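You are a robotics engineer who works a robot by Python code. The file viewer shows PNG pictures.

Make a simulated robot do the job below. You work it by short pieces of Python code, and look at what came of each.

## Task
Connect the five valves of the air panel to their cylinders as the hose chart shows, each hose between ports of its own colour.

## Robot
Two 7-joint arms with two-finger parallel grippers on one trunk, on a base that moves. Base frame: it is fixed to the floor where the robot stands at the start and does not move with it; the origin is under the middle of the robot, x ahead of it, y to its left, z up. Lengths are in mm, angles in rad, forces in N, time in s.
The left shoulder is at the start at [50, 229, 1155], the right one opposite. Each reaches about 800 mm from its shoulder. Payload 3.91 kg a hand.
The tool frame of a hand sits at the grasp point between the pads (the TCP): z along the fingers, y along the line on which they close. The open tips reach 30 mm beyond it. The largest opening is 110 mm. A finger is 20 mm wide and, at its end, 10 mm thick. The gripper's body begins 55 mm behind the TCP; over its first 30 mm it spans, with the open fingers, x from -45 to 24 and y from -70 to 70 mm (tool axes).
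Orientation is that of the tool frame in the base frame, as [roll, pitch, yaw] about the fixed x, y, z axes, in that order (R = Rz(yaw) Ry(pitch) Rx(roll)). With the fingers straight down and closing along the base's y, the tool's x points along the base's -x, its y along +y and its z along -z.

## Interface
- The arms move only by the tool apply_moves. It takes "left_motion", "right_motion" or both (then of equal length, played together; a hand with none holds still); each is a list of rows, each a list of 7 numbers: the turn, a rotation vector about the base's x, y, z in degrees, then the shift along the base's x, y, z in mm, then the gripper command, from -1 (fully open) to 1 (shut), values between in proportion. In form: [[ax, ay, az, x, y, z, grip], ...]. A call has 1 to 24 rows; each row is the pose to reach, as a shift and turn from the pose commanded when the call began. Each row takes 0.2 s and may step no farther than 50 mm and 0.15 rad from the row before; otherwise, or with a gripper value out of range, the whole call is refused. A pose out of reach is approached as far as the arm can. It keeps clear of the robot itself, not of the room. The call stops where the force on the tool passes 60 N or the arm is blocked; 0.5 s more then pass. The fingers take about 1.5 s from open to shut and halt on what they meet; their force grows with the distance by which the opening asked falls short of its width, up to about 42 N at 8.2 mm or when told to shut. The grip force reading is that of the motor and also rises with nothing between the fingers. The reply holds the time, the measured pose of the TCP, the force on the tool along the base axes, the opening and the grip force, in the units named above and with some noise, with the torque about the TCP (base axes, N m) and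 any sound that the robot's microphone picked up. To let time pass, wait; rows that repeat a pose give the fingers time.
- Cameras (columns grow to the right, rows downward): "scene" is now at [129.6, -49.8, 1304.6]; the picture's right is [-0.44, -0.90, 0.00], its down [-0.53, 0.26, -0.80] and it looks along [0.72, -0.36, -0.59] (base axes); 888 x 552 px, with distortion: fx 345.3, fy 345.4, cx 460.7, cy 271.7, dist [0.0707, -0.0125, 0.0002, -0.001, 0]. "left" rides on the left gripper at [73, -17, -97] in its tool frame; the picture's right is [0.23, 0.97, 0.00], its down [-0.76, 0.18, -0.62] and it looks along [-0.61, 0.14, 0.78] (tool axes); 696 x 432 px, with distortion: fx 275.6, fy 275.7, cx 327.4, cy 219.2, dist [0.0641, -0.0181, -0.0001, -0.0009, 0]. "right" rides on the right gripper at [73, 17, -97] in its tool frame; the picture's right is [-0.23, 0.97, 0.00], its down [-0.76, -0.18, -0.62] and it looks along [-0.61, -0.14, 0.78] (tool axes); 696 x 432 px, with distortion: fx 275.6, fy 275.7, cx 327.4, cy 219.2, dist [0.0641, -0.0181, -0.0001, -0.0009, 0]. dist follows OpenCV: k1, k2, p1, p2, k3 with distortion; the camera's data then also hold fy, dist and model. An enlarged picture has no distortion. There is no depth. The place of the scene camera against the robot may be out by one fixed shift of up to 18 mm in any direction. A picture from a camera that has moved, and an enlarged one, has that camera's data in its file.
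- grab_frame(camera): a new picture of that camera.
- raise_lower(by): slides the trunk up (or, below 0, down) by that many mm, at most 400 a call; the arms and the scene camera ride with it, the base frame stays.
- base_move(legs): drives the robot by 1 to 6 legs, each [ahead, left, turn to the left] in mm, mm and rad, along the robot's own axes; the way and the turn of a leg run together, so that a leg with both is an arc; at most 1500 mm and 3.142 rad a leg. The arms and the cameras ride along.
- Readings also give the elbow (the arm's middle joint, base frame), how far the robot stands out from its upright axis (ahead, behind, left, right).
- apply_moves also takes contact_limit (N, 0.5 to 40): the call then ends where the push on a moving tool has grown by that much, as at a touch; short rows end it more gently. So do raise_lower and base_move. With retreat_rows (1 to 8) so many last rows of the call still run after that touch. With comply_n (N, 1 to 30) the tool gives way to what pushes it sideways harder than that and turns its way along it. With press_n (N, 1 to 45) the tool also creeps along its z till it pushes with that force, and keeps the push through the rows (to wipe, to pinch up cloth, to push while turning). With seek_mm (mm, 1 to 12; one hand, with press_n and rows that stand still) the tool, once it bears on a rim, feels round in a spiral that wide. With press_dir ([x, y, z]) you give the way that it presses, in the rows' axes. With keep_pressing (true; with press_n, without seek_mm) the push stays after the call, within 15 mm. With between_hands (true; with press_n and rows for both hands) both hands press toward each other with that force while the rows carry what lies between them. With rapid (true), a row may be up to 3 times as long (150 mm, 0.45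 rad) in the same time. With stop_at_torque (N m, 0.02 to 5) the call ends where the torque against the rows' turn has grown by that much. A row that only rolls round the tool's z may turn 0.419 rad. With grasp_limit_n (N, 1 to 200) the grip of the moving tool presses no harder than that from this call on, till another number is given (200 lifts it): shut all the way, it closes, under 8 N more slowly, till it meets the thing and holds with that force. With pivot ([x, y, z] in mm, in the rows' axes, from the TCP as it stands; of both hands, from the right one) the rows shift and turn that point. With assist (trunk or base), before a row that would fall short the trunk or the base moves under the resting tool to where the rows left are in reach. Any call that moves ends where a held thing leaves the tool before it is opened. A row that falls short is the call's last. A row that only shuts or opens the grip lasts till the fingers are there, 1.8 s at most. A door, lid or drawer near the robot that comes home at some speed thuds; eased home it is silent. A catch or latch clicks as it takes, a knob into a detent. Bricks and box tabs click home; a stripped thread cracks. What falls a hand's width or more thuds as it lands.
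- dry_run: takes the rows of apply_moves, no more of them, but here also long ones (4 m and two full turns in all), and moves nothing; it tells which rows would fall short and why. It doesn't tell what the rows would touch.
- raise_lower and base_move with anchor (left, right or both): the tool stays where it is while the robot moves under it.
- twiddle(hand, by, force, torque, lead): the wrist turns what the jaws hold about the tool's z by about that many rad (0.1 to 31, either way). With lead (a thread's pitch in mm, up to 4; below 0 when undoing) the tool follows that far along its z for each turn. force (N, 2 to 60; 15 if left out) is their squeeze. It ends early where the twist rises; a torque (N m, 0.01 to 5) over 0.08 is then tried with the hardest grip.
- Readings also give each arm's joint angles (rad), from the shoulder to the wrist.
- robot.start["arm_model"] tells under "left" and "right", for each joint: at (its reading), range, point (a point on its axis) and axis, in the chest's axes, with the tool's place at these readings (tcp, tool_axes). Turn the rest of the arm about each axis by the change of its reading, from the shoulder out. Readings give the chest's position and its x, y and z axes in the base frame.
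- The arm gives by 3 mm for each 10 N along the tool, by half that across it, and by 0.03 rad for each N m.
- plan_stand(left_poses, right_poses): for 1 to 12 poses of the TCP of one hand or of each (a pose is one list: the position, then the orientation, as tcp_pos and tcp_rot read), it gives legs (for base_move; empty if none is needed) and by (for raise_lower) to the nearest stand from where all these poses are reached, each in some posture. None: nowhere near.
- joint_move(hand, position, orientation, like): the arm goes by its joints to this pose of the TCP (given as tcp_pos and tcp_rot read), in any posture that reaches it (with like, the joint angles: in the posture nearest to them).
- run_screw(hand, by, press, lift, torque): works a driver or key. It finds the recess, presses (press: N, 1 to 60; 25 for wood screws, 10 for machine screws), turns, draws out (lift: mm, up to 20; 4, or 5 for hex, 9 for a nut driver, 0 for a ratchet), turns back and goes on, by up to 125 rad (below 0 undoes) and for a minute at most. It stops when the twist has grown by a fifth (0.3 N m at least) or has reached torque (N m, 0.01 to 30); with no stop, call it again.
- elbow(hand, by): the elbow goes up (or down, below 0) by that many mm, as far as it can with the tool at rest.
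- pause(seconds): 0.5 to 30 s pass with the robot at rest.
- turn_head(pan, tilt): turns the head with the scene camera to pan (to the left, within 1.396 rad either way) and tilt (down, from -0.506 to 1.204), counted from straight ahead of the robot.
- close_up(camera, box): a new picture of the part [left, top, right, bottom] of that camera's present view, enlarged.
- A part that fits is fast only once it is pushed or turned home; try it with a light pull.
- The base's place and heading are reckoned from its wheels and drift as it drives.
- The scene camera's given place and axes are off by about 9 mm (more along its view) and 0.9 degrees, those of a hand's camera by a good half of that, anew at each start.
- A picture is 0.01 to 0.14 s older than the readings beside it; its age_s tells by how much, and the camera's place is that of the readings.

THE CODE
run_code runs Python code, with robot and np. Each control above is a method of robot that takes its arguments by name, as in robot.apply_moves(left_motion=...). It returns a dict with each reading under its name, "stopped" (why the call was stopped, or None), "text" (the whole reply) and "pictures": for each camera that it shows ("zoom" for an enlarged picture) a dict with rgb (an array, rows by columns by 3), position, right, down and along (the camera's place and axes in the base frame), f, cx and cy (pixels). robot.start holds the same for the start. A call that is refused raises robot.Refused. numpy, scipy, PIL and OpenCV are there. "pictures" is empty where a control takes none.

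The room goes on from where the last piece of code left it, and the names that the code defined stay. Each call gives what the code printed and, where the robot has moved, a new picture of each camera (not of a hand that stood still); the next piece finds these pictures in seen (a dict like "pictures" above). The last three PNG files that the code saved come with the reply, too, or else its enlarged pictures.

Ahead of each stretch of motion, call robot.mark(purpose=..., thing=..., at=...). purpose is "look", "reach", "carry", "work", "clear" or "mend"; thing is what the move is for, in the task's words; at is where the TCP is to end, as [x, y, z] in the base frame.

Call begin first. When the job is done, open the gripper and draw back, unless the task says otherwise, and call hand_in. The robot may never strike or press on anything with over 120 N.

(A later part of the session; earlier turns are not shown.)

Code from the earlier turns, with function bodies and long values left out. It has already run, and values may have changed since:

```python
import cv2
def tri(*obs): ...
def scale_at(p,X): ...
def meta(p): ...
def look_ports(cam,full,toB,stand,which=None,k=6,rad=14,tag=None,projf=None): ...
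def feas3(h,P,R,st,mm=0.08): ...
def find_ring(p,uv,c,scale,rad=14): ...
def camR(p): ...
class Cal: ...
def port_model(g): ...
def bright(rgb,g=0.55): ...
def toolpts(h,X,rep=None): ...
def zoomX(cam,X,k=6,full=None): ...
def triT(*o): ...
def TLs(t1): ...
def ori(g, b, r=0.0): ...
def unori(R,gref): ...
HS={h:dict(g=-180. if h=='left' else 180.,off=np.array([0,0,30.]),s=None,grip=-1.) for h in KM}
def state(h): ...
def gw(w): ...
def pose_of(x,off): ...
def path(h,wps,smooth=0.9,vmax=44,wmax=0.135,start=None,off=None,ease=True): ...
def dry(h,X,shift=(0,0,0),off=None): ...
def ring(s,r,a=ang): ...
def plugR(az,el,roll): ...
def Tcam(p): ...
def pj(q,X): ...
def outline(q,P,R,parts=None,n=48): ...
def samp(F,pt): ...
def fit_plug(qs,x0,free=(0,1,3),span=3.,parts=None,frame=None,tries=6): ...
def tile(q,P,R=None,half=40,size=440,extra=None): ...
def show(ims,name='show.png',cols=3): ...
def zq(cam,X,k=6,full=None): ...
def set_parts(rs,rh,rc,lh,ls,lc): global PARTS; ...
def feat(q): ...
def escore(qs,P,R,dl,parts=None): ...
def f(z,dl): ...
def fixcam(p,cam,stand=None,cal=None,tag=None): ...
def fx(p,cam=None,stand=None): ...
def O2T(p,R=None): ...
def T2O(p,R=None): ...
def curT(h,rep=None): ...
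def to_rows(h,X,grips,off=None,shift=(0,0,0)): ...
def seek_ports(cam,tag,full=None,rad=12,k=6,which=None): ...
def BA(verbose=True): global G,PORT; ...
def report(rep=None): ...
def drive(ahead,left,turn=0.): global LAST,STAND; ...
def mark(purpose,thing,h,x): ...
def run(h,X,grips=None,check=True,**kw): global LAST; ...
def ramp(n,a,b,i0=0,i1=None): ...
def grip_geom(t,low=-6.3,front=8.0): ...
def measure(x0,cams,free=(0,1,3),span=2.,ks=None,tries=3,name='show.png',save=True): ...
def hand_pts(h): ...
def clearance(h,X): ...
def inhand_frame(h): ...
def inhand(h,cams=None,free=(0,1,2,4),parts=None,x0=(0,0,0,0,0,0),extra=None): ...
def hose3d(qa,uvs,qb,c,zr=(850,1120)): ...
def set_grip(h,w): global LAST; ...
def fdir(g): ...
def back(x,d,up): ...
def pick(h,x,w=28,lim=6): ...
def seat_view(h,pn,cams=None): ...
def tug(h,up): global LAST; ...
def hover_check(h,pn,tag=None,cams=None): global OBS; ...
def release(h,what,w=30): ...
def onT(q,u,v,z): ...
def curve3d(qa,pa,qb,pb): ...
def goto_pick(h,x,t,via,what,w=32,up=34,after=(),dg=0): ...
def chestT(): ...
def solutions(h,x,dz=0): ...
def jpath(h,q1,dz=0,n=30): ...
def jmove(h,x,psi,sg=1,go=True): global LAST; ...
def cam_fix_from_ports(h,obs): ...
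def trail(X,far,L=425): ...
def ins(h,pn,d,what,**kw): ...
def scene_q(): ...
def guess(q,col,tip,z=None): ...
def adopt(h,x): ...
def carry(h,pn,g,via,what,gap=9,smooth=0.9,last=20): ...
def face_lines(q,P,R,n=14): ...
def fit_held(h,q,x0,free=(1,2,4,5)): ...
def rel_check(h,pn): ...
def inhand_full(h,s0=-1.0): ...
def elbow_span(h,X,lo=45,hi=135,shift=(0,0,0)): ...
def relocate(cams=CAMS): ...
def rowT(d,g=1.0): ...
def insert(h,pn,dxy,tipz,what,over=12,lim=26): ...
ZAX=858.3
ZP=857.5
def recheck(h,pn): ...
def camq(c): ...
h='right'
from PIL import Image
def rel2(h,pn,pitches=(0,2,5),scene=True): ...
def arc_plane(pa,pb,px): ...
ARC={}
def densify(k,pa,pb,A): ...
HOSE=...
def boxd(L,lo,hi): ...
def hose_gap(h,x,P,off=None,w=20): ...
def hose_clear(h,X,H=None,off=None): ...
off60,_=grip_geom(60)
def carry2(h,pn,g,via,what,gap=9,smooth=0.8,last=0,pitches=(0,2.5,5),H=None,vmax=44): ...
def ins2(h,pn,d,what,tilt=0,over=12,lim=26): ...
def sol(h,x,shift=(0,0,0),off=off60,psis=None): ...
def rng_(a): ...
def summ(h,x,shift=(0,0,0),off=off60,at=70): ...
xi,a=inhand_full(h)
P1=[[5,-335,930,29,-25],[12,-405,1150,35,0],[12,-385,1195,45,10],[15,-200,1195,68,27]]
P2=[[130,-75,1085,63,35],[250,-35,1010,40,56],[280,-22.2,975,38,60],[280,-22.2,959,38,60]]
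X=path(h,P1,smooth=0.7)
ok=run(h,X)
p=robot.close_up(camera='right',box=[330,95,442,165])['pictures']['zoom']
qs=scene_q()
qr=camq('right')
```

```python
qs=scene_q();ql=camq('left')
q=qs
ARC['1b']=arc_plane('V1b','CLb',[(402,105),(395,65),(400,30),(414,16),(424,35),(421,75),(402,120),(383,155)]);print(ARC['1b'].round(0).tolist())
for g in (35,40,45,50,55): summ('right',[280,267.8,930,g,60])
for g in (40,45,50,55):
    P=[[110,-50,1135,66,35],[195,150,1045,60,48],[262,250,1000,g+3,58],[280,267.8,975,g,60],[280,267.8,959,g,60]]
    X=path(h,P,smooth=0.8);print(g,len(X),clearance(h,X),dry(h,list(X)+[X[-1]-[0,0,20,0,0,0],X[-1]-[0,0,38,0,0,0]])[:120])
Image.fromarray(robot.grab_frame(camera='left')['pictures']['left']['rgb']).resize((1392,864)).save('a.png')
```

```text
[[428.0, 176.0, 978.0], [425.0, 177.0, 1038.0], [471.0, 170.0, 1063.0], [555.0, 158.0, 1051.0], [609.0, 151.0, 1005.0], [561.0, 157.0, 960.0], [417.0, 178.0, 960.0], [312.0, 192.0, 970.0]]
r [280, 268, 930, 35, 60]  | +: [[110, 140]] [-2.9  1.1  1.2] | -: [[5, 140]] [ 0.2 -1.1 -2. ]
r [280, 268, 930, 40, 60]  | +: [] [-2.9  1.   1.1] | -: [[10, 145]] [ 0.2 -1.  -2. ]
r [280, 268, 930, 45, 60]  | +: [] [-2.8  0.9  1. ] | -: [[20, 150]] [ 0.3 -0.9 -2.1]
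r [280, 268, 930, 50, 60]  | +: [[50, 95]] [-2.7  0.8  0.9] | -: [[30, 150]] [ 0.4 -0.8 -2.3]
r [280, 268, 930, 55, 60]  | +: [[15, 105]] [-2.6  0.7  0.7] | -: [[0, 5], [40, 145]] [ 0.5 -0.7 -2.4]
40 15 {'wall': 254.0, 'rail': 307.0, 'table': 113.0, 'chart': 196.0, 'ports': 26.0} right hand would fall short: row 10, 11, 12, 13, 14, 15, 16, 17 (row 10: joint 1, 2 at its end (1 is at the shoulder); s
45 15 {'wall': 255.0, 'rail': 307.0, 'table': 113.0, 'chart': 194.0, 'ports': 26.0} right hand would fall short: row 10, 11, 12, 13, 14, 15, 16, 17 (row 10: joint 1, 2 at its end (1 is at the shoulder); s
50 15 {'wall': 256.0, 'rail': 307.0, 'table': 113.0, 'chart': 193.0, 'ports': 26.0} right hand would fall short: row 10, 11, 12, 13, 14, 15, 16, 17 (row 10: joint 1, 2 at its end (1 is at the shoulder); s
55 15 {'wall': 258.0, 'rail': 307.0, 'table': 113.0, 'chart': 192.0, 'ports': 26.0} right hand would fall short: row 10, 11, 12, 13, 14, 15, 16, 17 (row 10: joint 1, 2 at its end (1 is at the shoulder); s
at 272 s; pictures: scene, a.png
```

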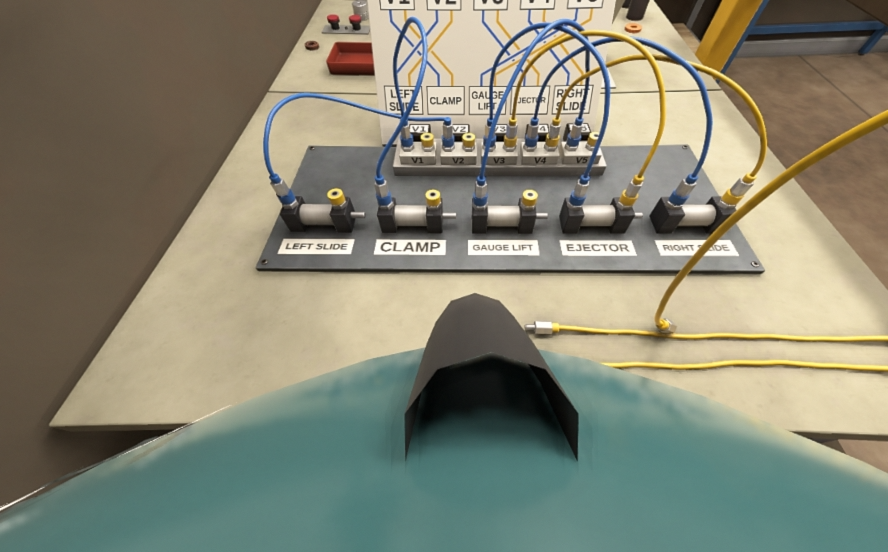

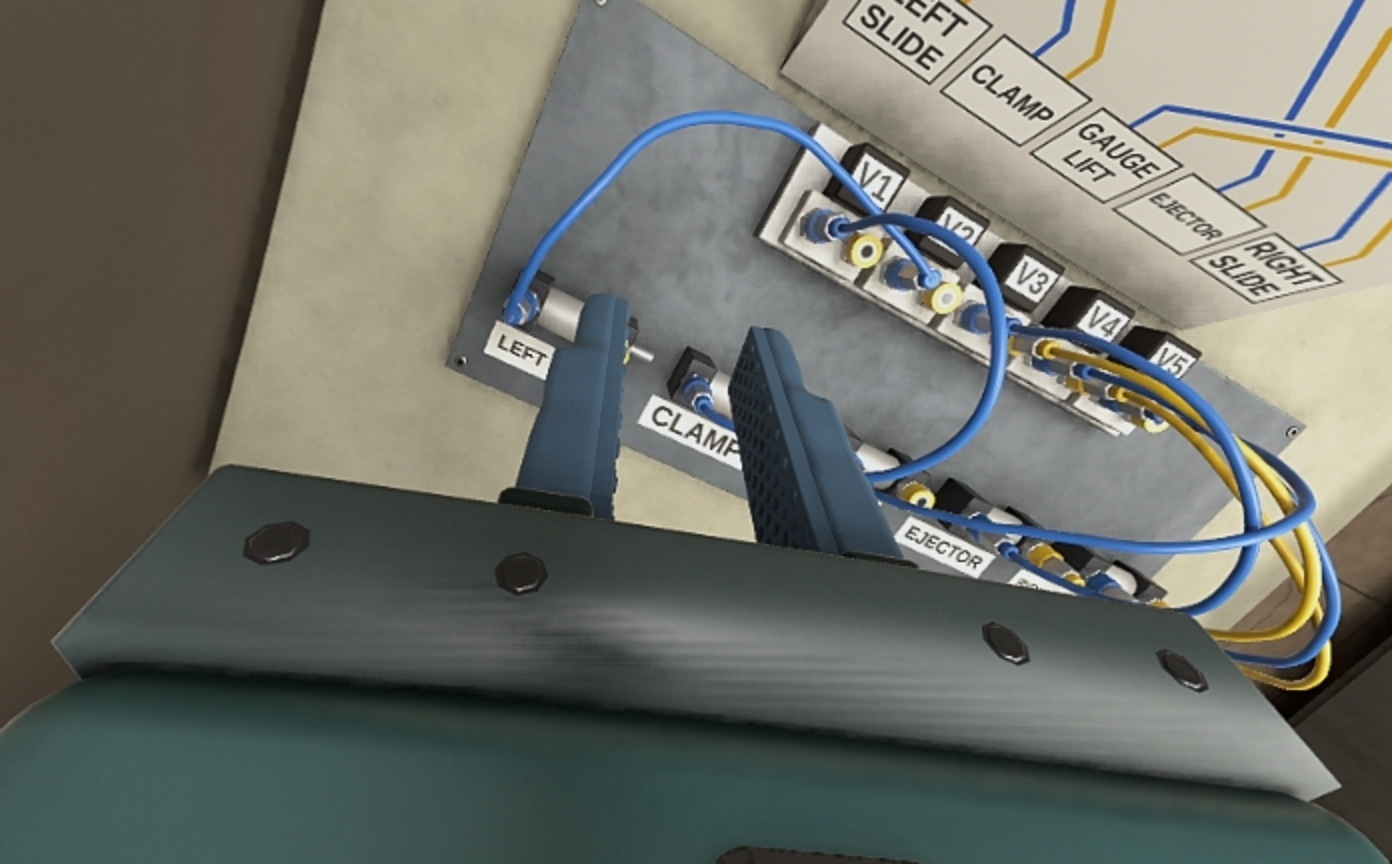

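```python
for nm,P0 in (('a',[[120,-85,1085,63,35],[190,130,1030,60,48]]),('b',[[110,-110,1060,65,30],[180,110,1010,62,45]]),('c',[[110,-120,1070,70,45],[185,110,1020,65,55]]),('d',[[100,-130,1040,66,25],[170,100,1000,62,40]])):
  for g in (50,55):
    P=P0+[[258,245,995,g+3,58],[280,267.8,975,g,60],[280,267.8,959,g,60]]
    X=path(h,P,smooth=0.8);print(nm,g,len(X),clearance(h,X),dry(h,list(X)+[X[-1]-[0,0,20,0,0,0],X[-1]-[0,0,38,0,0,0]])[:120])
qs=scene_q();ql=camq('left')
pl=[(420,113),(440,108),(470,114),(492,135),(500,165),(494,200),(470,228),(438,239)]
curve3d(ql,pl,qs,[(405,118),(401,100),(395,65),(400,30),(413,18),(424,35),(422,72),(403,118),(384,153),(380,175)])
print()
curve3d(ql,[(258,148),(275,112),(305,80),(340,61),(380,60),(410,75),(440,105),(462,132)],qs,[(275,177),(265,140),(272,108),(300,97),(340,103),(385,113),(420,117),(446,119)])
```

```text
a 50 16 {'wall': 256.0, 'rail': 301.0, 'table': 113.0, 'chart': 193.0, 'ports': 26.0} right hand would fall short: row 11, 12, 13, 14, 15, 16, 17, 18 (row 11: joint 1, 2 at its end (1 is at the shoulder); s
a 55 16 {'wall': 258.0, 'rail': 301.0, 'table': 113.0, 'chart': 192.0, 'ports': 26.0} right hand would fall short: row 11, 12, 13, 14, 15, 16, 17, 18 (row 11: joint 1, 2 at its end (1 is at the shoulder); s
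b 50 16 {'wall': 256.0, 'rail': 298.0, 'table': 113.0, 'chart': 193.0, 'ports': 26.0} right hand would fall short: row 11, 12, 13, 14, 15, 16, 17, 18 (row 11: joint 1, 2 at its end (1 is at the shoulder); s
b 55 16 {'wall': 258.0, 'rail': 298.0, 'table': 113.0, 'chart': 192.0, 'ports': 26.0} right hand would fall short: row 11, 12, 13, 14, 15, 16, 17, 18 (row 11: joint 1, 2 at its end (1 is at the shoulder); s
c 50 16 {'wall': 256.0, 'rail': 274.0, 'table': 113.0, 'chart': 193.0, 'ports': 26.0} every row is in reach
c 55 16 {'wall': 258.0, 'rail': 274.0, 'table': 113.0, 'chart': 192.0, 'ports': 26.0} every row is in reach
d 50 16 {'wall': 256.0, 'rail': 295.0, 'table': 113.0, 'chart': 193.0, 'ports': 26.0} right hand would fall short: row 11, 12, 13, 14, 15, 16, 17, 18 (row 11: joint 1, 2 at its end (1 is at the shoulder); s
d 55 16 {'wall': 258.0, 'rail': 295.0, 'table': 113.0, 'chart': 192.0, 'ports': 26.0} right hand would fall short: row 11, 12, 13, 14, 15, 16, 17, 18 (row 11: joint 1, 2 at its end (1 is at the shoulder); s
(420, 113) [[424.0, 178.0, 958.0]]
(440, 108) [[431.0, 179.0, 1005.0], [437.0, 166.0, 974.0]]
(470, 114) [[429.0, 172.0, 1059.0], [440.0, 146.0, 1008.0]]
(492, 135) [[419.0, 158.0, 1087.0], [427.0, 133.0, 1047.0]]
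(500, 165) [[400.0, 145.0, 1102.0], [403.0, 128.0, 1079.0]]
(494, 200) [[374.0, 136.0, 1111.0], [374.0, 127.0, 1100.0]]
(470, 228) [[345.0, 143.0, 1118.0], [342.0, 122.0, 1092.0]]
(438, 239) [[321.0, 152.0, 1104.0], [314.0, 129.0, 1073.0]]

(258, 148) [[302.0, 339.0, 1004.0]]
(275, 112) [[346.0, 336.0, 1018.0]]
(305, 80) [[387.0, 321.0, 1009.0]]
(340, 61) [[421.0, 297.0, 989.0]]
(380, 60) [[447.0, 256.0, 964.0]]
(410, 75) [[454.0, 213.0, 950.0]]
(440, 105) [[444.0, 159.0, 950.0]]
(462, 132) [[429.0, 115.0, 956.0]]
at 272 s; pictures: scene
```

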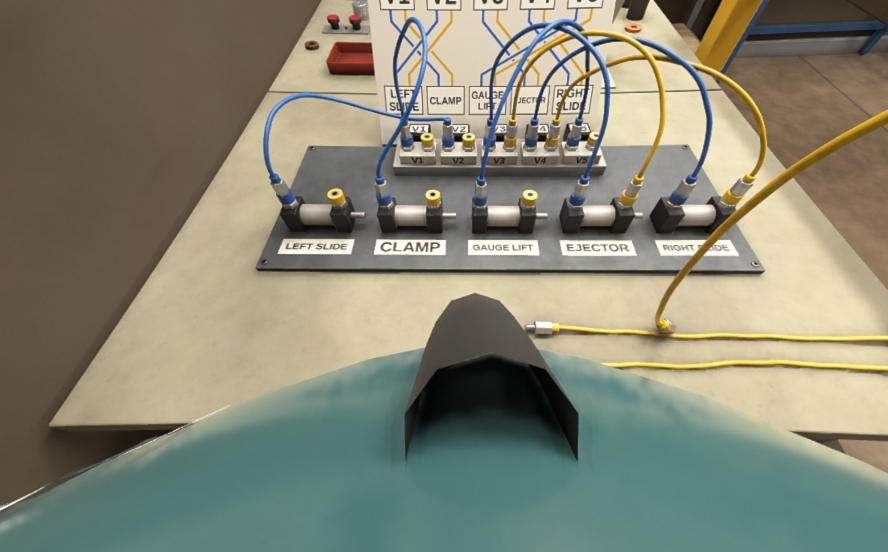

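```python
HOSE['1b']=densify('1b','V1b','CLb',np.array([[431,179,1005],[429,172,1059],[419,158,1087],[400,145,1102],[374,136,1111],[342,132,1105],[314,135,1078],[292,165,1030],[282,190,990.]]))
for nm,P0 in (('e',[[60,-110,1110,72,50],[155,110,1040,66,58]]),('f',[[60,-110,1085,72,50],[155,110,1025,66,58]]),('g',[[70,-80,1100,75,58],[160,120,1030,66,60]]),('h',[[55,-130,1120,75,58],[155,110,1040,66,62]])):
  for g in (50,54):
    P=P0+[[255,242,998,g+3,60],[280,267.8,975,g,60],[280,267.8,959,g,60]]
    X=path(h,P,smooth=0.8);print(nm,g,len(X),clearance(h,X)['rail'],hose_clear(h,list(X)+[X[-1]-[0,0,24,0,0,0]])['1b'],dry(h,list(X)+[X[-1]-[0,0,20,0,0,0],X[-1]-[0,0,38,0,0,0]])[:120])
```

```text
e 50 16 285.0 (-3, 'body', 15) right hand would fall short: row 5, 6, 7 (row 5: joint 4 at its end (1 is at the shoulder); short by 30.0 mm and 0.035 r
e 54 16 285.0 (-3, 'body', 14) right hand would fall short: row 5, 6, 7 (row 5: joint 4 at its end (1 is at the shoulder); short by 30.0 mm and 0.035 r
f 50 16 271.0 (-3, 'body', 15) right hand would fall short: row 4, 5, 6, 7, 8, 9 (row 4: joint 4 at its end (1 is at the shoulder); short by 7.0 mm and
f 54 16 271.0 (-3, 'body', 14) right hand would fall short: row 4, 5, 6, 7, 8, 9 (row 4: joint 4 at its end (1 is at the shoulder); short by 7.0 mm and
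g 50 16 275.0 (-3, 'body', 15) right hand would fall short: row 6 (row 6: joint 4 at its end (1 is at the shoulder); short by 32.0 mm and 0.035 rad; an
g 54 16 275.0 (-3, 'body', 14) right hand would fall short: row 6 (row 6: joint 4 at its end (1 is at the shoulder); short by 32.0 mm and 0.035 rad; an
h 50 17 248.0 (-3, 'body', 16) right hand would fall short: row 7, 8 (row 7: joint 4 at its end (1 is at the shoulder); short by 32.0 mm and 0.017 rad;
h 54 17 248.0 (-3, 'body', 15) right hand would fall short: row 7, 8 (row 7: joint 4 at its end (1 is at the shoulder); short by 32.0 mm and 0.017 rad;
at 272 s; pictures: scene
```

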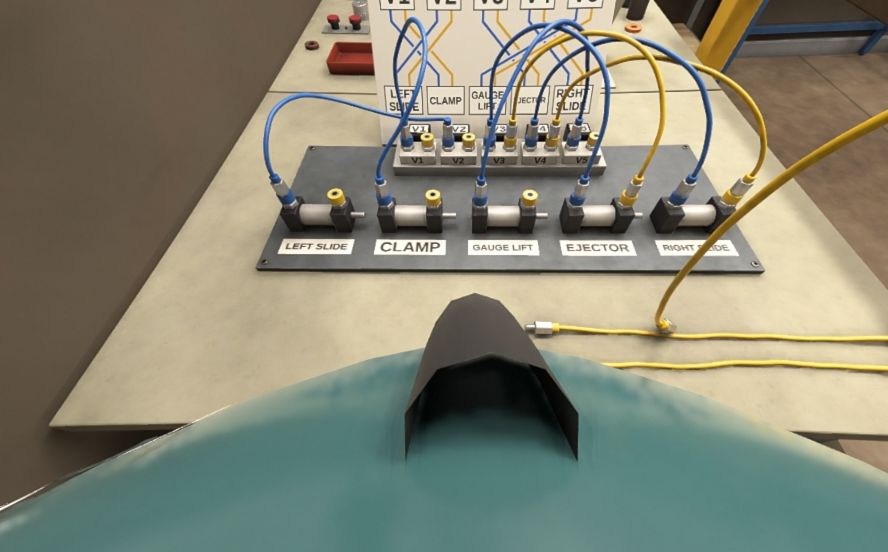

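```python
tail=np.array([97,-185.])
def side(X):
    out=[]
    for x in X:
        d=tail-x[:2];f=fdir(x[3])[:2];out.append(f[1]*d[0]-f[0]*d[1])
    return np.min(out[:10])
import itertools
for a in ([95,-150,1120,55,48],[110,-140,1110,52,50],[100,-130,1100,58,52],[120,-120,1110,52,52],[110,-160,1130,55,55],[120,-140,1090,50,45]):
    P=[a,[180,70,1045,56,58],[258,240,998,53,60],[280,267.8,975,50,60],[280,267.8,959,50,60]]
    X=path(h,P,smooth=0.8);print(a,len(X),round(side(X)),dry(h,list(X)+[X[-1]-[0,0,20,0,0,0],X[-1]-[0,0,38,0,0,0]])[:120])
```

```text
[95, -150, 1120, 55, 48] 16 29 right hand would fall short: row 6, 7 (row 6: joint 4 at its end (1 is at the shoulder); short by 43.0 mm and 0.035 rad;
[110, -140, 1110, 52, 50] 16 24 right hand would fall short: row 5, 6, 7 (row 5: joint 4 at its end (1 is at the shoulder); short by 10.0 mm and 0.017 r
[100, -130, 1100, 58, 52] 16 32 right hand would fall short: row 5, 6, 7 (row 5: joint 4 at its end (1 is at the shoulder); short by 11.0 mm and 0.017 r
[120, -120, 1110, 52, 52] 16 27 right hand would fall short: row 6 (row 6: joint 4 at its end (1 is at the shoulder); short by 43.0 mm and 0.035 rad; an
[110, -160, 1130, 55, 55] 17 14 every row is in reach
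[120, -140, 1090, 50, 45] 16 19 every row is in reach
at 272 s; pictures: scene
```

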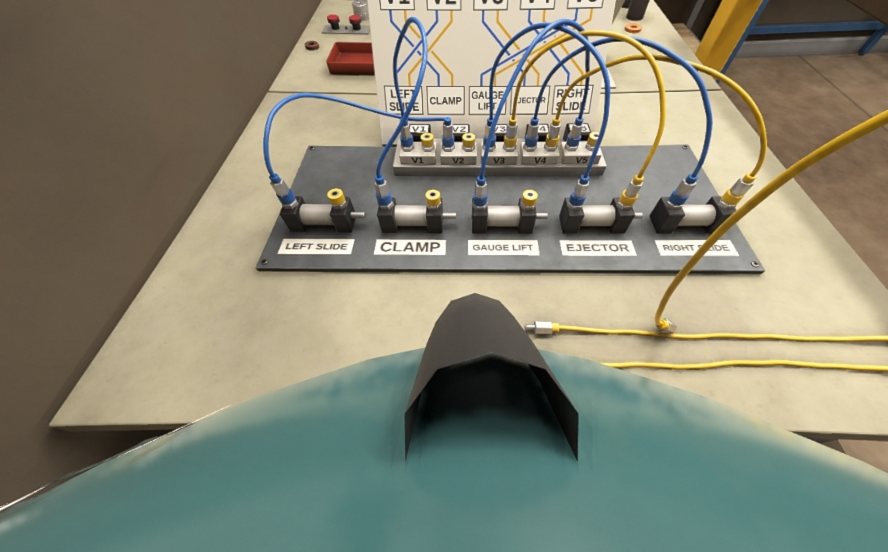

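```python
q_,E_,ps_,m_=sol(h,state(h),off=HS[h]['off'])
ok=(m_>0.0)&(q_[:,5]>0)
for i in np.where(ok)[0]:
    if int(round(ps_[i]))%10==0: print(round(ps_[i]),q_[i].round(2),E_[i].round())
```

```text
40 [ 1.06  1.3   0.04  2.25 -0.8   1.98  0.05] [ -91. -455. 1146.]
50 [ 1.06  1.45 -0.05  2.25 -0.77  1.87 -0.07] [-130. -465. 1168.]
60 [ 0.73  1.61  0.21  2.25 -0.73  1.76 -0.2 ] [-168. -467. 1194.]
70 [ 0.86  1.77 -0.    2.25 -0.67  1.66 -0.32] [-204. -462. 1223.]
80 [ 0.84  1.92 -0.07  2.25 -0.61  1.56 -0.45] [-237. -450. 1254.]
90 [ 0.81  2.08 -0.12  2.25 -0.53  1.48 -0.58] [-265. -431. 1286.]
100 [ 0.77  2.23 -0.16  2.25 -0.44  1.4  -0.72] [-288. -406. 1317.]
110 [ 0.72  2.38 -0.21  2.25 -0.34  1.34 -0.87] [-305. -376. 1348.]
120 [ 0.68  2.53 -0.26  2.25 -0.23  1.3  -1.03] [-316. -341. 1377.]
at 272 s; pictures: none, as the robot has not moved
```

```python
mark('carry','yellow hose plug to LEFT SLIDE yellow port',h,np.array([280,267.8,938,50,60,0]))
LAST=robot.elbow(hand=h,by=-90);report()
P=[[112,-55,1130,58,38],[190,140,1045,56,52],[260,246,1000,53,59]]
for g in (46,50):
    X=path(h,P+[[280,267.8,975,g,60],[280,267.8,959,g,60]],smooth=0.8);print(g,len(X),round(side(X)),hose_clear(h,list(X)+[X[-1]-[0,0,24,0,0,0]])['1b'],dry(h,list(X)+[X[-1]-[0,0,20,0,0,0],X[-1]-[0,0,38,0,0,0]])[:120])
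```

```text
t 273.7 stopped: None
EXTRA {'right hand out of reach, approached as far as the arm can': 'row 1'}
left x [ 346.9  281.2 1189.7   15.1   16.     0.3] w 30.0 gf 0.1 F [-0.6  0.7 -0.5] q [ 2.07  0.5  -1.68  1.19 -1.44  1.7   0.92] E [  63.  433. 1306.]
right x [  16.6 -199.4 1193.9   67.7   27.3    0.3] w 16.7 gf 42.4 F [-0.3 -1.2 -1.1] q [ 0.81  1.62  0.12  2.25 -0.73  1.75 -0.2 ] E [-169. -468. 1197.]
chest [-229.6   70.2 1172.2]
46 15 55 (-3, 'body', 14) right hand would fall short: row 10, 11, 12, 13, 14, 15, 16, 17 (row 10: joint 1, 2 at its end (1 is at the shoulder); s
50 15 55 (-3, 'body', 14) right hand would fall short: row 10, 11, 12, 13, 14, 15, 16, 17 (row 10: joint 1, 2 at its end (1 is at the shoulder); s
at 274 s; pictures: scene
```

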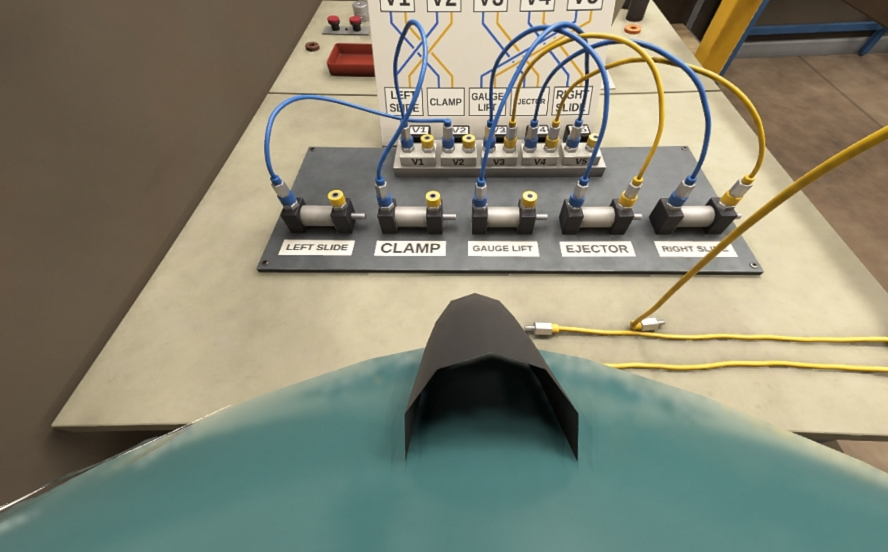

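```python
tail=np.array([106,-165.])
for a in ([110,-120,1070,70,45],[110,-110,1090,62,45],[120,-120,1090,58,42],[120,-140,1090,50,45],[110,-160,1130,55,55],[115,-90,1100,62,50],[110,-130,1110,66,52],[125,-100,1080,60,42]):
    P=[a,[188,100,1030,60,56],[258,242,998,53,60],[280,267.8,975,50,60],[280,267.8,959,50,60]]
    X=path(h,P,smooth=0.8);print(a,len(X),round(side(X)),dry(h,list(X)+[X[-1]-[0,0,20,0,0,0],X[-1]-[0,0,38,0,0,0]])[:120])
```

```text
[110, -120, 1070, 70, 45] 16 16 every row is in reach
[110, -110, 1090, 62, 45] 16 27 every row is in reach
[120, -120, 1090, 58, 42] 16 20 every row is in reach
[120, -140, 1090, 50, 45] 16 13 every row is in reach
[110, -160, 1130, 55, 55] 17 10 every row is in reach
[115, -90, 1100, 62, 50] 16 31 every row is in reach
[110, -130, 1110, 66, 52] 16 17 every row is in reach
[125, -100, 1080, 60, 42] 16 22 every row is in reach
at 274 s; pictures: scene
```

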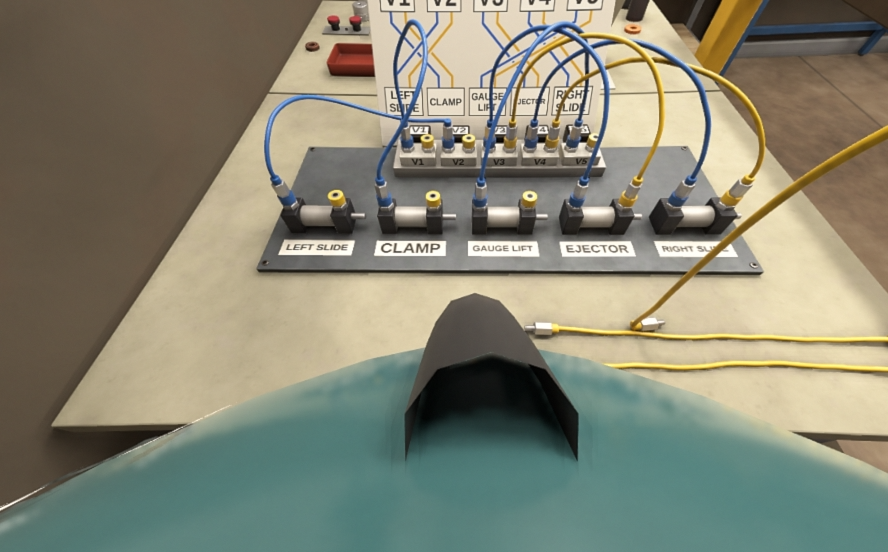

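```python
ds=carry2(h,'LSy',49,[[112,-100,1095,62,48],[188,100,1030,60,56],[256,244,998,52,60]],'yellow hose plug to LEFT SLIDE yellow port',last=16,vmax=40)
```

```text
17 {'wall': 256.0, 'rail': 296.0, 'table': 113.0, 'chart': 193.0, 'ports': 26.0} {'3b': (101, 'body', 8), '3y': (130, 'body', 7), '4b': (160, 'body', 6), '4y': (190, 'body', 5), '5b': (52, 'body', 12), '1b': (-3, 'body', 16)}
t 278.2 stopped: None
EXTRA {"right joints allow a turn about the tool's z of": [2.793, -5.061]}
left x [ 346.9  281.  1189.9   15.1   16.     0.3] w 30.0 gf 0.0 F [-0.1  0.3  0. ] q [ 2.08  0.5  -1.68  1.19 -1.44  1.7   0.92] E [  63.  433. 1306.]
right x [280.  268.6 960.3  49.3  60.2  -0. ] w 16.7 gf 42.3 F [-0.3 -0.7 -1. ] q [ 0.79 -0.02 -1.02  1.61 -2.79  1.01  0.38] E [  49. -132.  960.]
chest [-229.5   70.2 1171.7]
in hand [0.  0.3 0.6 0.  0.  0.1] 0.708
0 d [  0.62   0.03 -10.21]
in hand [ 0.   0.3  1.3  0.   2.5 -1.2] 0.729
2.5 d [  1.69   1.28 -10.23]
in hand [ 0.   0.2  1.   0.   5.  -1.5] 0.622
5 d [  2.25   1.74 -10.3 ]
at 278 s; pictures: scene, right, show.png
```

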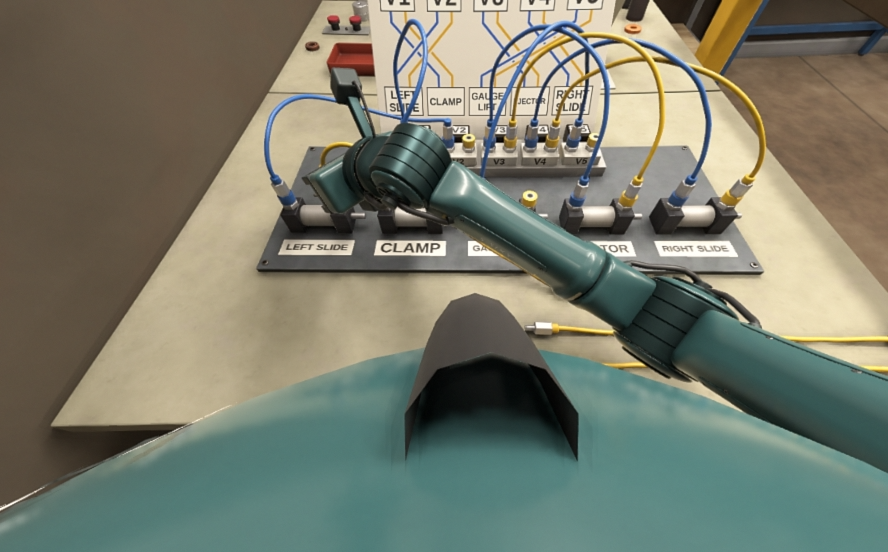

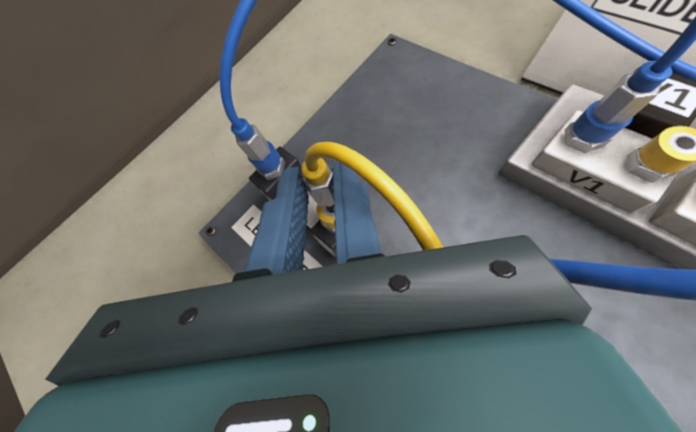

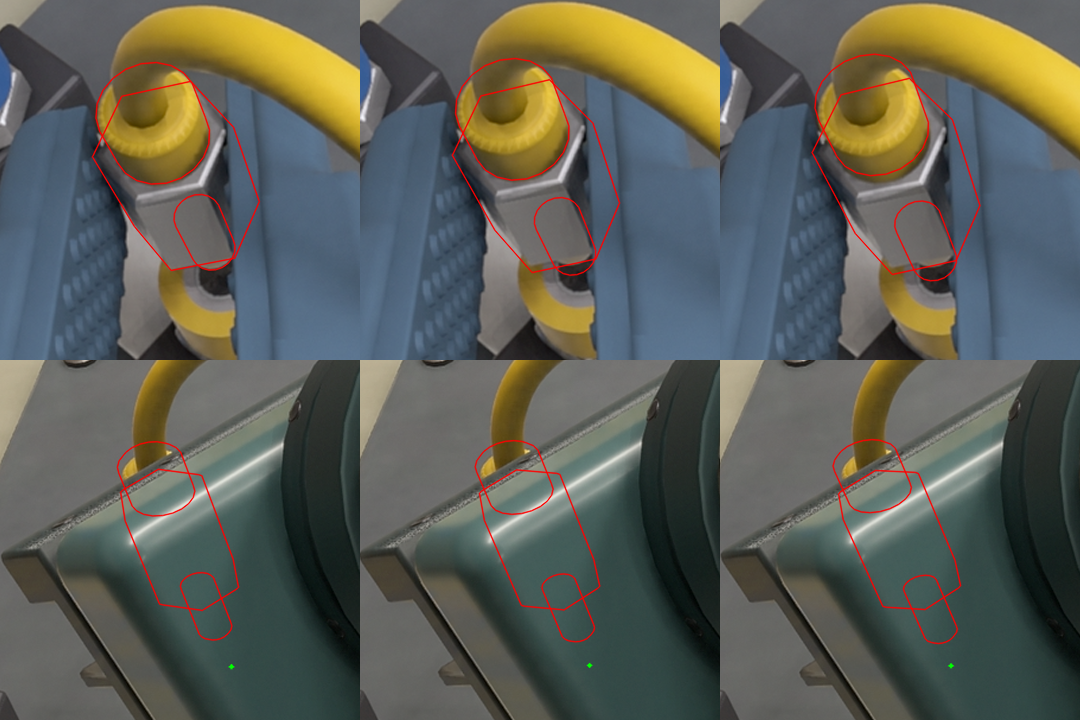

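```python
r=ins2(h,'LSy',np.array([0.6,0.1,-10.2]),'yellow hose plug into LEFT SLIDE yellow port');print(r);report()
```

```text
depth 12.1 moved [ -0.2  -0.3 -22.3   0.3   1.8  -0.1] F [ 4.1  2.1 19.5] heard snap stopped None []
tug force [4.85, 4.06, -2.17] [4.6, 3.4, -3.2] rise 0.9 None
True
t 281.3 stopped: None
EXTRA {'left_mean force': [-0.37, 0.2, -0.6], 'right_mean force': [4.85, 4.06, -2.17], "right joints allow a turn about the tool's z of": [2.793, -4.887]}
left x [ 348.7  281.3 1189.3   15.1   15.9    0.3] w 30.0 gf 0.1 F [ 0.  -0.1  0.2] q [ 2.08  0.5  -1.68  1.19 -1.44  1.7   0.92] E [  63.  433. 1306.]
right x [279.9 266.7 938.9  49.5  60.    0. ] w 16.7 gf 41.8 F [ 2.9  4.9 -3.2] q [ 0.75 -0.01 -1.03  1.59 -2.81  0.96  0.38] E [  43. -135.  953.]
chest [-229.8   70.3 1171.2]
at 281 s; pictures: scene, right
```

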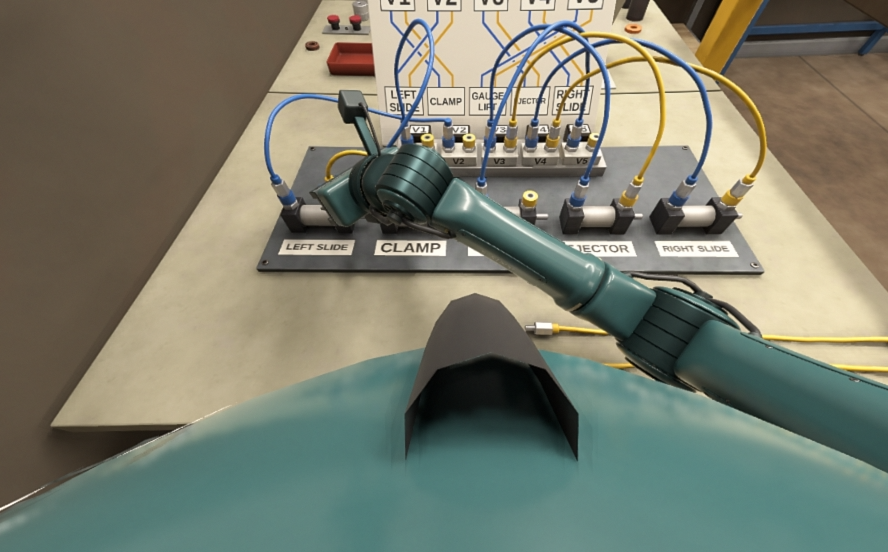

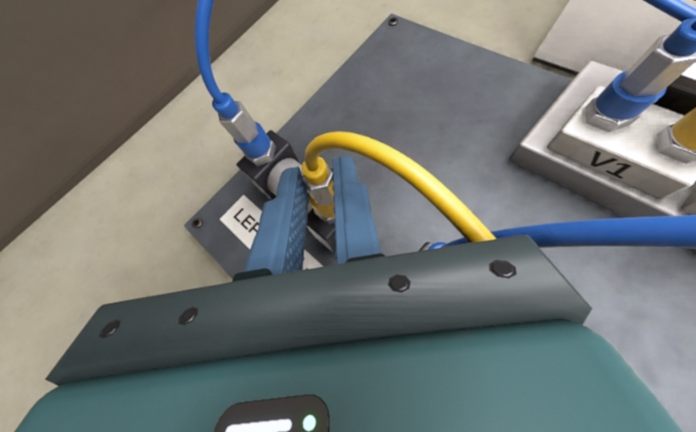

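```python
def tab(h,x,shift=(0,0,0),off=off60,sg=1,psis=range(0,131,15)):
    o=sol(h,x,shift,off,np.array(list(psis),float))
    if o is None: print('none');return
    q,E,ps,m=o;ok=(q[:,1]<1.57)&(q[:,5]*sg>0)
    print(h[0],np.round(x).astype(int).tolist(),shift,' '.join(f'{ps[i]:.0f}:{q[i,4]:.2f}{"" if m[i]>0.03 else "!"}' for i in np.where(ok)[0][np.argsort(ps[ok])]))
for t in (60,55):
  for g in (-14,-20):
    for dz in (0,-100):
        tab('left',[424,68.8,930,g,t],(0,0,dz),grip_geom(t)[0])
for g in (0,-8,-14,-20,-26):
    for t in (60,55):
        print(g,t,hose_clear('left',[[424,68.8,935,g,t],[424,68.8,959,g,t]],off=grip_geom(t)[0]))
```

```text
l [424, 69, 930, -14, 60] (0, 0, 0) 0:2.97! 0:2.97! 15:3.05! 15:3.05! 30:3.14! 45:-3.06! 60:-2.97! 75:-2.89! 90:-2.82 105:-2.77 120:-2.72
l [424, 69, 930, -14, 60] (0, 0, -100) 0:2.99! 0:2.99! 15:3.11! 15:3.11! 30:-3.04! 45:-2.92! 60:-2.80 75:-2.69 90:-2.60 105:-2.52 120:-2.46
l [424, 69, 930, -20, 60] (0, 0, 0) 0:3.12! 0:3.12! 15:-3.09! 15:-3.09! 30:-3.01! 45:-2.94! 60:-2.88! 75:-2.83 90:-2.79 105:-2.77 120:-2.78
l [424, 69, 930, -20, 60] (0, 0, -100) 0:3.12! 0:3.12! 15:-3.04! 15:-3.04! 30:-2.92! 45:-2.81 60:-2.71 75:-2.62 90:-2.55 105:-2.50 120:-2.47
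l [424, 69, 930, -14, 55] (0, 0, 0) 0:2.99! 0:2.99! 15:3.10! 15:3.10! 30:-3.07! 45:-2.96! 60:-2.85! 75:-2.75 90:-2.67 105:-2.60 120:-2.54
l [424, 69, 930, -14, 55] (0, 0, -100) 0:3.00! 0:3.00! 15:-3.13! 15:-3.13! 30:-2.98! 45:-2.83! 60:-2.70 75:-2.57 90:-2.46 105:-2.36 120:-2.28
l [424, 69, 930, -20, 55] (0, 0, 0) 0:3.12! 0:3.12! 15:-3.05! 15:-3.05! 30:-2.95! 45:-2.85! 60:-2.76 75:-2.69 90:-2.62 105:-2.58 120:-2.57
l [424, 69, 930, -20, 55] (0, 0, -100) 0:3.12! 0:3.12! 15:-3.01! 15:-3.01! 30:-2.87! 45:-2.73 60:-2.61 75:-2.50 90:-2.40 105:-2.32 120:-2.26
0 60 {'3b': (8, 'fing', 1), '3y': (43, 'fing', 1), '4b': (68, 'body', 1), '4y': (94, 'body', 0), '5b': (-26, 'wrist', 0), '1b': (16, 'body2', 1)}
0 55 {'3b': (8, 'fing', 1), '3y': (43, 'fing', 1), '4b': (64, 'body', 0), '4y': (91, 'body', 0), '5b': (-25, 'wrist', 0), '1b': (11, 'body2', 1)}
-8 60 {'3b': (8, 'fing', 1), '3y': (42, 'fing', 1), '4b': (78, 'fing', 1), '4y': (106, 'body', 0), '5b': (-7, 'wrist', 0), '1b': (-1, 'body2', 1)}
-8 55 {'3b': (8, 'fing', 1), '3y': (43, 'fing', 1), '4b': (76, 'body', 0), '4y': (103, 'body', 0), '5b': (-6, 'wrist', 0), '1b': (-3, 'body2', 1)}
-14 60 {'3b': (8, 'fing', 1), '3y': (42, 'fing', 1), '4b': (78, 'fing', 1), '4y': (116, 'body', 0), '5b': (-3, 'body2', 0), '1b': (-1, 'cam', 1)}
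-14 55 {'3b': (8, 'fing', 1), '3y': (42, 'fing', 1), '4b': (78, 'fing', 1), '4y': (112, 'body', 0), '5b': (-3, 'body2', 0), '1b': (-5, 'wrist', 1)}
-20 60 {'3b': (8, 'fing', 1), '3y': (43, 'fing', 1), '4b': (79, 'fing', 1), '4y': (116, 'fing', 0), '5b': (4, 'body', 1), '1b': (-15, 'wrist', 1)}
-20 55 {'3b': (8, 'fing', 1), '3y': (43, 'fing', 1), '4b': (79, 'fing', 1), '4y': (116, 'fing', 0), '5b': (4, 'body', 1), '1b': (-19, 'wrist', 1)}
-26 60 {'3b': (9, 'fing', 1), '3y': (43, 'fing', 1), '4b': (79, 'fing', 1), '4y': (117, 'fing', 0), '5b': (5, 'body', 0), '1b': (-30, 'wrist', 1)}
-26 55 {'3b': (9, 'fing', 1), '3y': (43, 'fing', 1), '4b': (79, 'fing', 1), '4y': (117, 'fing', 0), '5b': (6, 'body', 0), '1b': (-34, 'wrist', 1)}
at 281 s; pictures: none, as the robot has not moved
```

```python
for hh,x in (('left',[424,68.8,930,-12]),('right',[424,140.8,930,12]),('right',[424,140.8,930,20]),('left',[424,140.8,930,0]),('left',[280,123,930,-30]),('right',[280,123,930,35])):
    for du in (0,-100,-160):
        for t in (60,55):
            tab(hh,x+[t],(du,0,0),grip_geom(t)[0],psis=range(30,106,15))
print(LAST['text'][-900:])
```

```text
l [424, 69, 930, -12, 60] (0, 0, 0) 30:3.10! 45:-3.09! 60:-3.00! 75:-2.91! 90:-2.83 105:-2.76
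l [424, 69, 930, -12, 55] (0, 0, 0) 30:-3.10! 45:-2.99! 60:-2.88! 75:-2.77 90:-2.68 105:-2.60
l [424, 69, 930, -12, 60] (-100, 0, 0) 30:-3.09! 30:-3.09! 45:-2.97! 45:-2.97! 60:-2.85! 75:-2.73 90:-2.63 105:-2.52
l [424, 69, 930, -12, 55] (-100, 0, 0) 30:-3.00! 30:-3.00! 45:-2.86! 45:-2.86! 60:-2.71 75:-2.57 90:-2.43 105:-2.29
none
none
r [424, 141, 930, 12, 60] (0, 0, 0) 30:3.01! 30:3.01! 45:3.12! 60:-3.04! 75:-2.92! 90:-2.81 105:-2.71
r [424, 141, 930, 12, 55] (0, 0, 0) 30:3.09! 30:3.09! 45:-3.06! 60:-2.92! 75:-2.79 90:-2.67 105:-2.56
r [424, 141, 930, 12, 60] (-100, 0, 0) 30:3.08! 30:3.08! 45:-3.05! 45:-3.05! 60:-2.90! 60:-2.90! 75:-2.75! 75:-2.75 90:-2.60! 90:-2.60 105:-2.45 105:-2.45!
r [424, 141, 930, 12, 55] (-100, 0, 0) 30:-3.10! 30:-3.10! 45:-2.93! 45:-2.93! 60:-2.75 60:-2.75! 75:-2.58! 75:-2.58 90:-2.40! 90:-2.40 105:-2.21 105:-2.21!
none
none
r [424, 141, 930, 20, 60] (0, 0, 0) 30:-3.13! 30:-3.13! 45:-3.04! 60:-2.95! 75:-2.87! 90:-2.79 105:-2.73
r [424, 141, 930, 20, 55] (0, 0, 0) 30:-3.05! 30:-3.05! 45:-2.94! 60:-2.83 75:-2.72 90:-2.63 105:-2.55
r [424, 141, 930, 20, 60] (-100, 0, 0) 30:-2.99! 30:-2.99! 45:-2.86! 45:-2.86! 60:-2.73 60:-2.73! 75:-2.61! 75:-2.61 90:-2.49! 90:-2.49 105:-2.38 105:-2.38!
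r [424, 141, 930, 20, 55] (-100, 0, 0) 30:-2.91! 30:-2.91! 45:-2.75! 45:-2.75 60:-2.59 60:-2.59! 75:-2.43! 75:-2.43 90:-2.26! 90:-2.26 105:-2.09 105:-2.09!
none
none
l [424, 141, 930, 0, 60] (0, 0, 0) 30:2.99! 45:3.10! 60:-3.07! 75:-2.96! 90:-2.86! 105:-2.76
l [424, 141, 930, 0, 55] (0, 0, 0) 30:3.07! 45:-3.08! 60:-2.95! 75:-2.83! 90:-2.72 105:-2.62
l [424, 141, 930, 0, 60] (-100, 0, 0) 30:3.05! 30:3.05! 45:-3.11! 60:-2.98! 75:-2.85! 90:-2.73 105:-2.61
l [424, 141, 930, 0, 55] (-100, 0, 0) 30:3.14! 30:3.14! 45:-3.00! 60:-2.85! 75:-2.71 90:-2.56 105:-2.43
none
none
l [280, 123, 930, -30, 60] (0, 0, 0) 30:-2.85! 45:-2.85! 60:-2.86! 75:-2.90! 90:-2.96! 105:-3.04!
l [280, 123, 930, -30, 55] (0, 0, 0) 30:-2.81 45:-2.77 60:-2.75 75:-2.75 90:-2.79 105:-2.85!
l [280, 123, 930, -30, 60] (-100, 0, 0) 30:-2.71 45:-2.67 60:-2.66 75:-2.69 90:-2.75 105:-2.86!
l [280, 123, 930, -30, 55] (-100, 0, 0) 30:-2.69 45:-2.62 60:-2.57 75:-2.55 90:-2.56 105:-2.63
l [280, 123, 930, -30, 60] (-160, 0, 0) 30:-2.62 45:-2.56 60:-2.52 75:-2.52 90:-2.56 105:-2.68
l [280, 123, 930, -30, 55] (-160, 0, 0) 30:-2.61 45:-2.52 60:-2.44 75:-2.39 90:-2.36 105:-2.39
r [280, 123, 930, 35, 60] (0, 0, 0) 30:-2.97! 45:-2.94! 60:-2.93! 75:-2.92! 90:-2.94! 105:-2.96!
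r [280, 123, 930, 35, 55] (0, 0, 0) 30:-2.92! 45:-2.86! 60:-2.81 75:-2.78 90:-2.77 105:-2.79
r [280, 123, 930, 35, 60] (-100, 0, 0) 30:-2.80 45:-2.76 60:-2.73 75:-2.72 90:-2.75 105:-2.81
r [280, 123, 930, 35, 55] (-100, 0, 0) 30:-2.77 45:-2.69 60:-2.62 75:-2.58 90:-2.56 105:-2.59
r [280, 123, 930, 35, 60] (-160, 0, 0) 30:-2.70 45:-2.63 60:-2.57 75:-2.55 90:-2.56 105:-2.62
r [280, 123, 930, 35, 55] (-160, 0, 0) 30:-2.68 45:-2.57 60:-2.48 75:-2.41 90:-2.36 105:-2.34
[-0.37, 0.2, -0.6]
left_torque: [0.03, 0.03, 0.02]
left_gripper_width: 30.0
left_grasp_force: 0.1
left_joint angles: [2.075, 0.499, -1.676, 1.187, -1.436, 1.702, 0.915]
left_elbow: [670.1, 77.5, 1306.0]
right_tcp_pos: [786.3, -170.1, 953.6]
right_tcp_rot: [-3.14, -1.047, 0.47]
right_wrist_force: [4.6, 3.4, -3.2]
right_mean force: [4.85, 4.06, -2.17]
right_torque: [0.08, -0.08, 0.06]
right_gripper_width: 16.7
right_grasp_force: 41.8
right_joint angles: [0.75, -0.009, -1.033, 1.595, -2.813, 0.956, 0.379]
right_elbow: [433.8, -439.9, 953.2]
right joints allow a turn about the tool's z of: [2.793, -4.887]
trunk travel left (down, up): [-392.0, 111.0]
robot x, y, heading: [262.0, -144.5, -0.381]
stands out: [636.0, 295.0, 426.0, 295.0]
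chest position: [260.7, -145.7, 1171.2]
chest axes: [[0.9293, -0.3694, -0.0005], [0.3694, 0.9293, -0.0006], [0.0007, 0.0004, 1.0]]
head pan, tilt: [0.0, 0.949]
at 281 s; pictures: none, as the robot has not moved
```

```python
def predict(h,X,q0=None,off=None,W=np.ones(7),show_=True,every=2):
    q=np.array(LAST[h+'_joint angles']) if q0 is None else np.array(q0,float);out=[]
    X=np.array([list(x)+[0]*(6-len(x)) for x in X],float)
    Xf=np.stack([np.interp(np.linspace(0,len(X)-1,3*len(X)-2),np.arange(len(X)),X[:,j]) for j in range(6)],1)
    for i,x in enumerate(Xf):
        o=sol(h,x,off=HS[h]['off'] if off is None else off,psis=np.arange(-60,170,0.5))
        if o is None: print('out of reach',x.round());continue
        Q,E,ps,m=o;c=(((Q-q)*W)**2).sum(1)+1e3*np.maximum(0.02-m,0)
        k=np.argmin(c);q=Q[k]
        if i%3==0: out.append((x,q,E[k],ps[k],m[k]))
    if show_:
        for x,q,E,p,m in out[(len(out)-1)%every::every]: print(x[:5].round().astype(int),q.round(2),E.round(),p,round(m,2))
    return out
Xv=path(h,[[112,-100,1095,62,48],[188,100,1030,60,56],[256,244,998,52,60],[280,267.8,975,49,60],[280,267.8,959,49,60]],start=np.array([16.6,-199.4,1193.9,67.7,27.3,0]),smooth=0.8)
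o=predict(h,Xv,[0.81,1.62,0.12,2.25,-0.73,1.75,-0.2],every=4)
print()
gp=np.array([97,-30,ZP,-90.5,-30,0])
X=path(h,[back(state(h),38,28),[205,160,1020,40,50],[130,30,1000,-30,10],back(gp,-5,34)],off=off60)
o=predict(h,list(X)+[gp],off=off60);print(dry(h,list(X)+[gp],off=off60))
```

```text
[  97 -113 1111   63   44] [ 0.49  1.18  0.11  2.45 -1.27  1.46 -0.02] [-100. -444. 1079.] 55.5 0.06
[ 161   28 1053   61   53] [ 0.71  0.69 -0.55  2.41 -2.    1.36  0.21] [  -0. -345.  997.] 49.0 0.1
[ 224  176 1013   56   58] [ 0.78  0.25 -0.9   2.05 -2.52  1.22  0.32] [  48. -217.  965.] 42.0 0.34
[280 268 959  49  60] [ 0.78 -0.02 -1.02  1.62 -2.8   1.01  0.39] [  48. -132.  959.] 37.5 0.06

[249 227 973  47  58] [ 0.74  0.07 -1.    1.85 -2.81  1.19  0.44] [  41. -161.  949.] 37.5 0.06
[ 209  165 1012   39   50] [ 0.79  0.09 -0.94  2.11 -2.79  1.64  0.59] [  52. -167.  961.] 37.5 0.08
[ 190  133 1016   26   42] [ 0.82  0.02 -0.93  2.14 -2.83  1.96  0.76] [  59. -143.  969.] 36.5 0.03
[ 175  109 1012   12   34] [ 1.19  0.15 -1.18  2.11 -2.41  1.99  1.35] [ 114. -182. 1064.] 62.0 0.02
[ 161   84 1008   -1   27] [ 1.36  0.19 -1.28  2.08 -2.12  1.99  1.7 ] [ 127. -194. 1113.] 72.5 0.02
[ 147   60 1005  -14   19] [ 1.43  0.24 -1.3   2.06 -1.91  1.98  1.94] [ 127. -209. 1132.] 76.0 0.03
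[134  36 999 -27  12] [ 1.4   0.31 -1.27  2.06 -1.77  1.98  2.14] [ 122. -231. 1127.] 74.5 0.03
[125  20 982 -40   3] [ 1.33  0.4  -1.22  2.07 -1.7   1.93  2.3 ] [ 110. -258. 1107.] 71.5 0.07
[118   6 960 -53  -5] [ 1.22  0.52 -1.17  2.09 -1.68  1.84  2.43] [  89. -292. 1082.] 68.5 0.16
[111  -8 937 -65 -13] [ 1.08  0.66 -1.11  2.15 -1.68  1.71  2.54] [  56. -331. 1059.] 67.0 0.3
[104 -21 914 -78 -22] [ 0.93  0.83 -1.04  2.22 -1.71  1.51  2.63] [  11. -372. 1045.] 68.0 0.3
[ 98 -33 895 -89 -29] [ 0.75  0.98 -0.98  2.28 -1.76  1.29  2.69] [ -37. -404. 1042.] 71.0 0.23
[ 97 -30 858 -90 -30] [ 0.68  0.98 -1.04  2.25 -1.86  1.18  2.67] [ -48. -404. 1032.] 72.5 0.27
every row is in reach
at 281 s; pictures: scene
```

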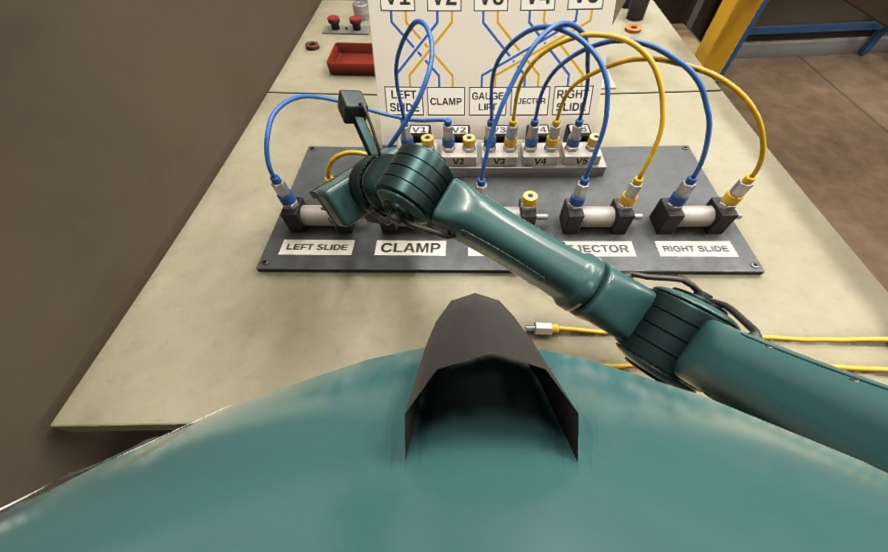

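```python
via=[back(state(h),38,28),[195,170,1020,44,48],[128,25,1000,-25,10]]
X=path(h,via+[back(gp,-5,34)],off=off60);o=predict(h,list(X)+[gp],off=off60,every=4);t=dry(h,list(X)+[gp],off=off60);print(t)
if 'every row' in t:
    release(h,'yellow hose plug in LEFT SLIDE yellow port',27)
    ok=goto_pick(h,[96.8,-30,ZP,89.5],60,via,'yellow hose plug',w=28);print(ok);report()
    x,ims=measure([97,-30,ZAX,89.5,0,0],['right'],span=4.,save=False);R2h=x
    ims+=[cv2.resize(a,(400,400)) for a in seat_view(h,'LSy',['scene'])];show(ims)
```

```text
[247 228 973  48  57] [ 0.74  0.07 -1.    1.85 -2.79  1.2   0.43] [  42. -160.  950.] 37.5 0.07
[ 180  138 1016   29   40] [ 0.84  0.01 -0.93  2.14 -2.76  1.97  0.76] [  62. -142.  973.] 37.0 0.03
[ 154   81 1008    2   25] [ 1.35  0.21 -1.26  2.1  -2.09  1.98  1.66] [ 125. -199. 1110.] 71.5 0.03
[129  28 997 -25  10] [ 1.38  0.35 -1.24  2.09 -1.76  1.98  2.1 ] [ 118. -242. 1120.] 73.0 0.03
[116   1 957 -51  -6] [ 1.18  0.54 -1.14  2.1  -1.68  1.85  2.39] [  83. -297. 1073.] 67.0 0.16
[103 -23 913 -77 -22] [ 0.9   0.83 -1.01  2.22 -1.71  1.52  2.61] [   7. -372. 1040.] 67.0 0.29
[ 97 -30 858 -90 -30] [ 0.65  0.97 -1.01  2.25 -1.86  1.19  2.67] [ -50. -403. 1028.] 71.5 0.27
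every row is in reach
25 {'wall': 269.0, 'rail': 344.0, 'table': 93.0, 'chart': 205.0, 'ports': 17.0}
True
t 288.0 stopped: None
EXTRA {"right joints allow a turn about the tool's z of": [0.175, -5.76]}
left x [ 347.7  281.3 1189.9   15.1   16.     0.3] w 30.0 gf 0.0 F [0.  0.7 0.5] q [ 2.08  0.5  -1.68  1.19 -1.44  1.7   0.92] E [  62.  434. 1305.]
right x [ 96.2 -33.7 890.5 -90.5 -30.3   0.2] w 28.0 gf 0.0 F [1.  1.2 0.1] q [ 0.94  1.06 -1.23  2.29 -1.74  1.11  2.72] E [ -33. -416. 1076.]
chest [-230.6   71.  1170.5]
plug [ 97.36 -27.6  858.3   89.1    0.     0.  ] 0.44
at 288 s; pictures: scene, right, show.png
```

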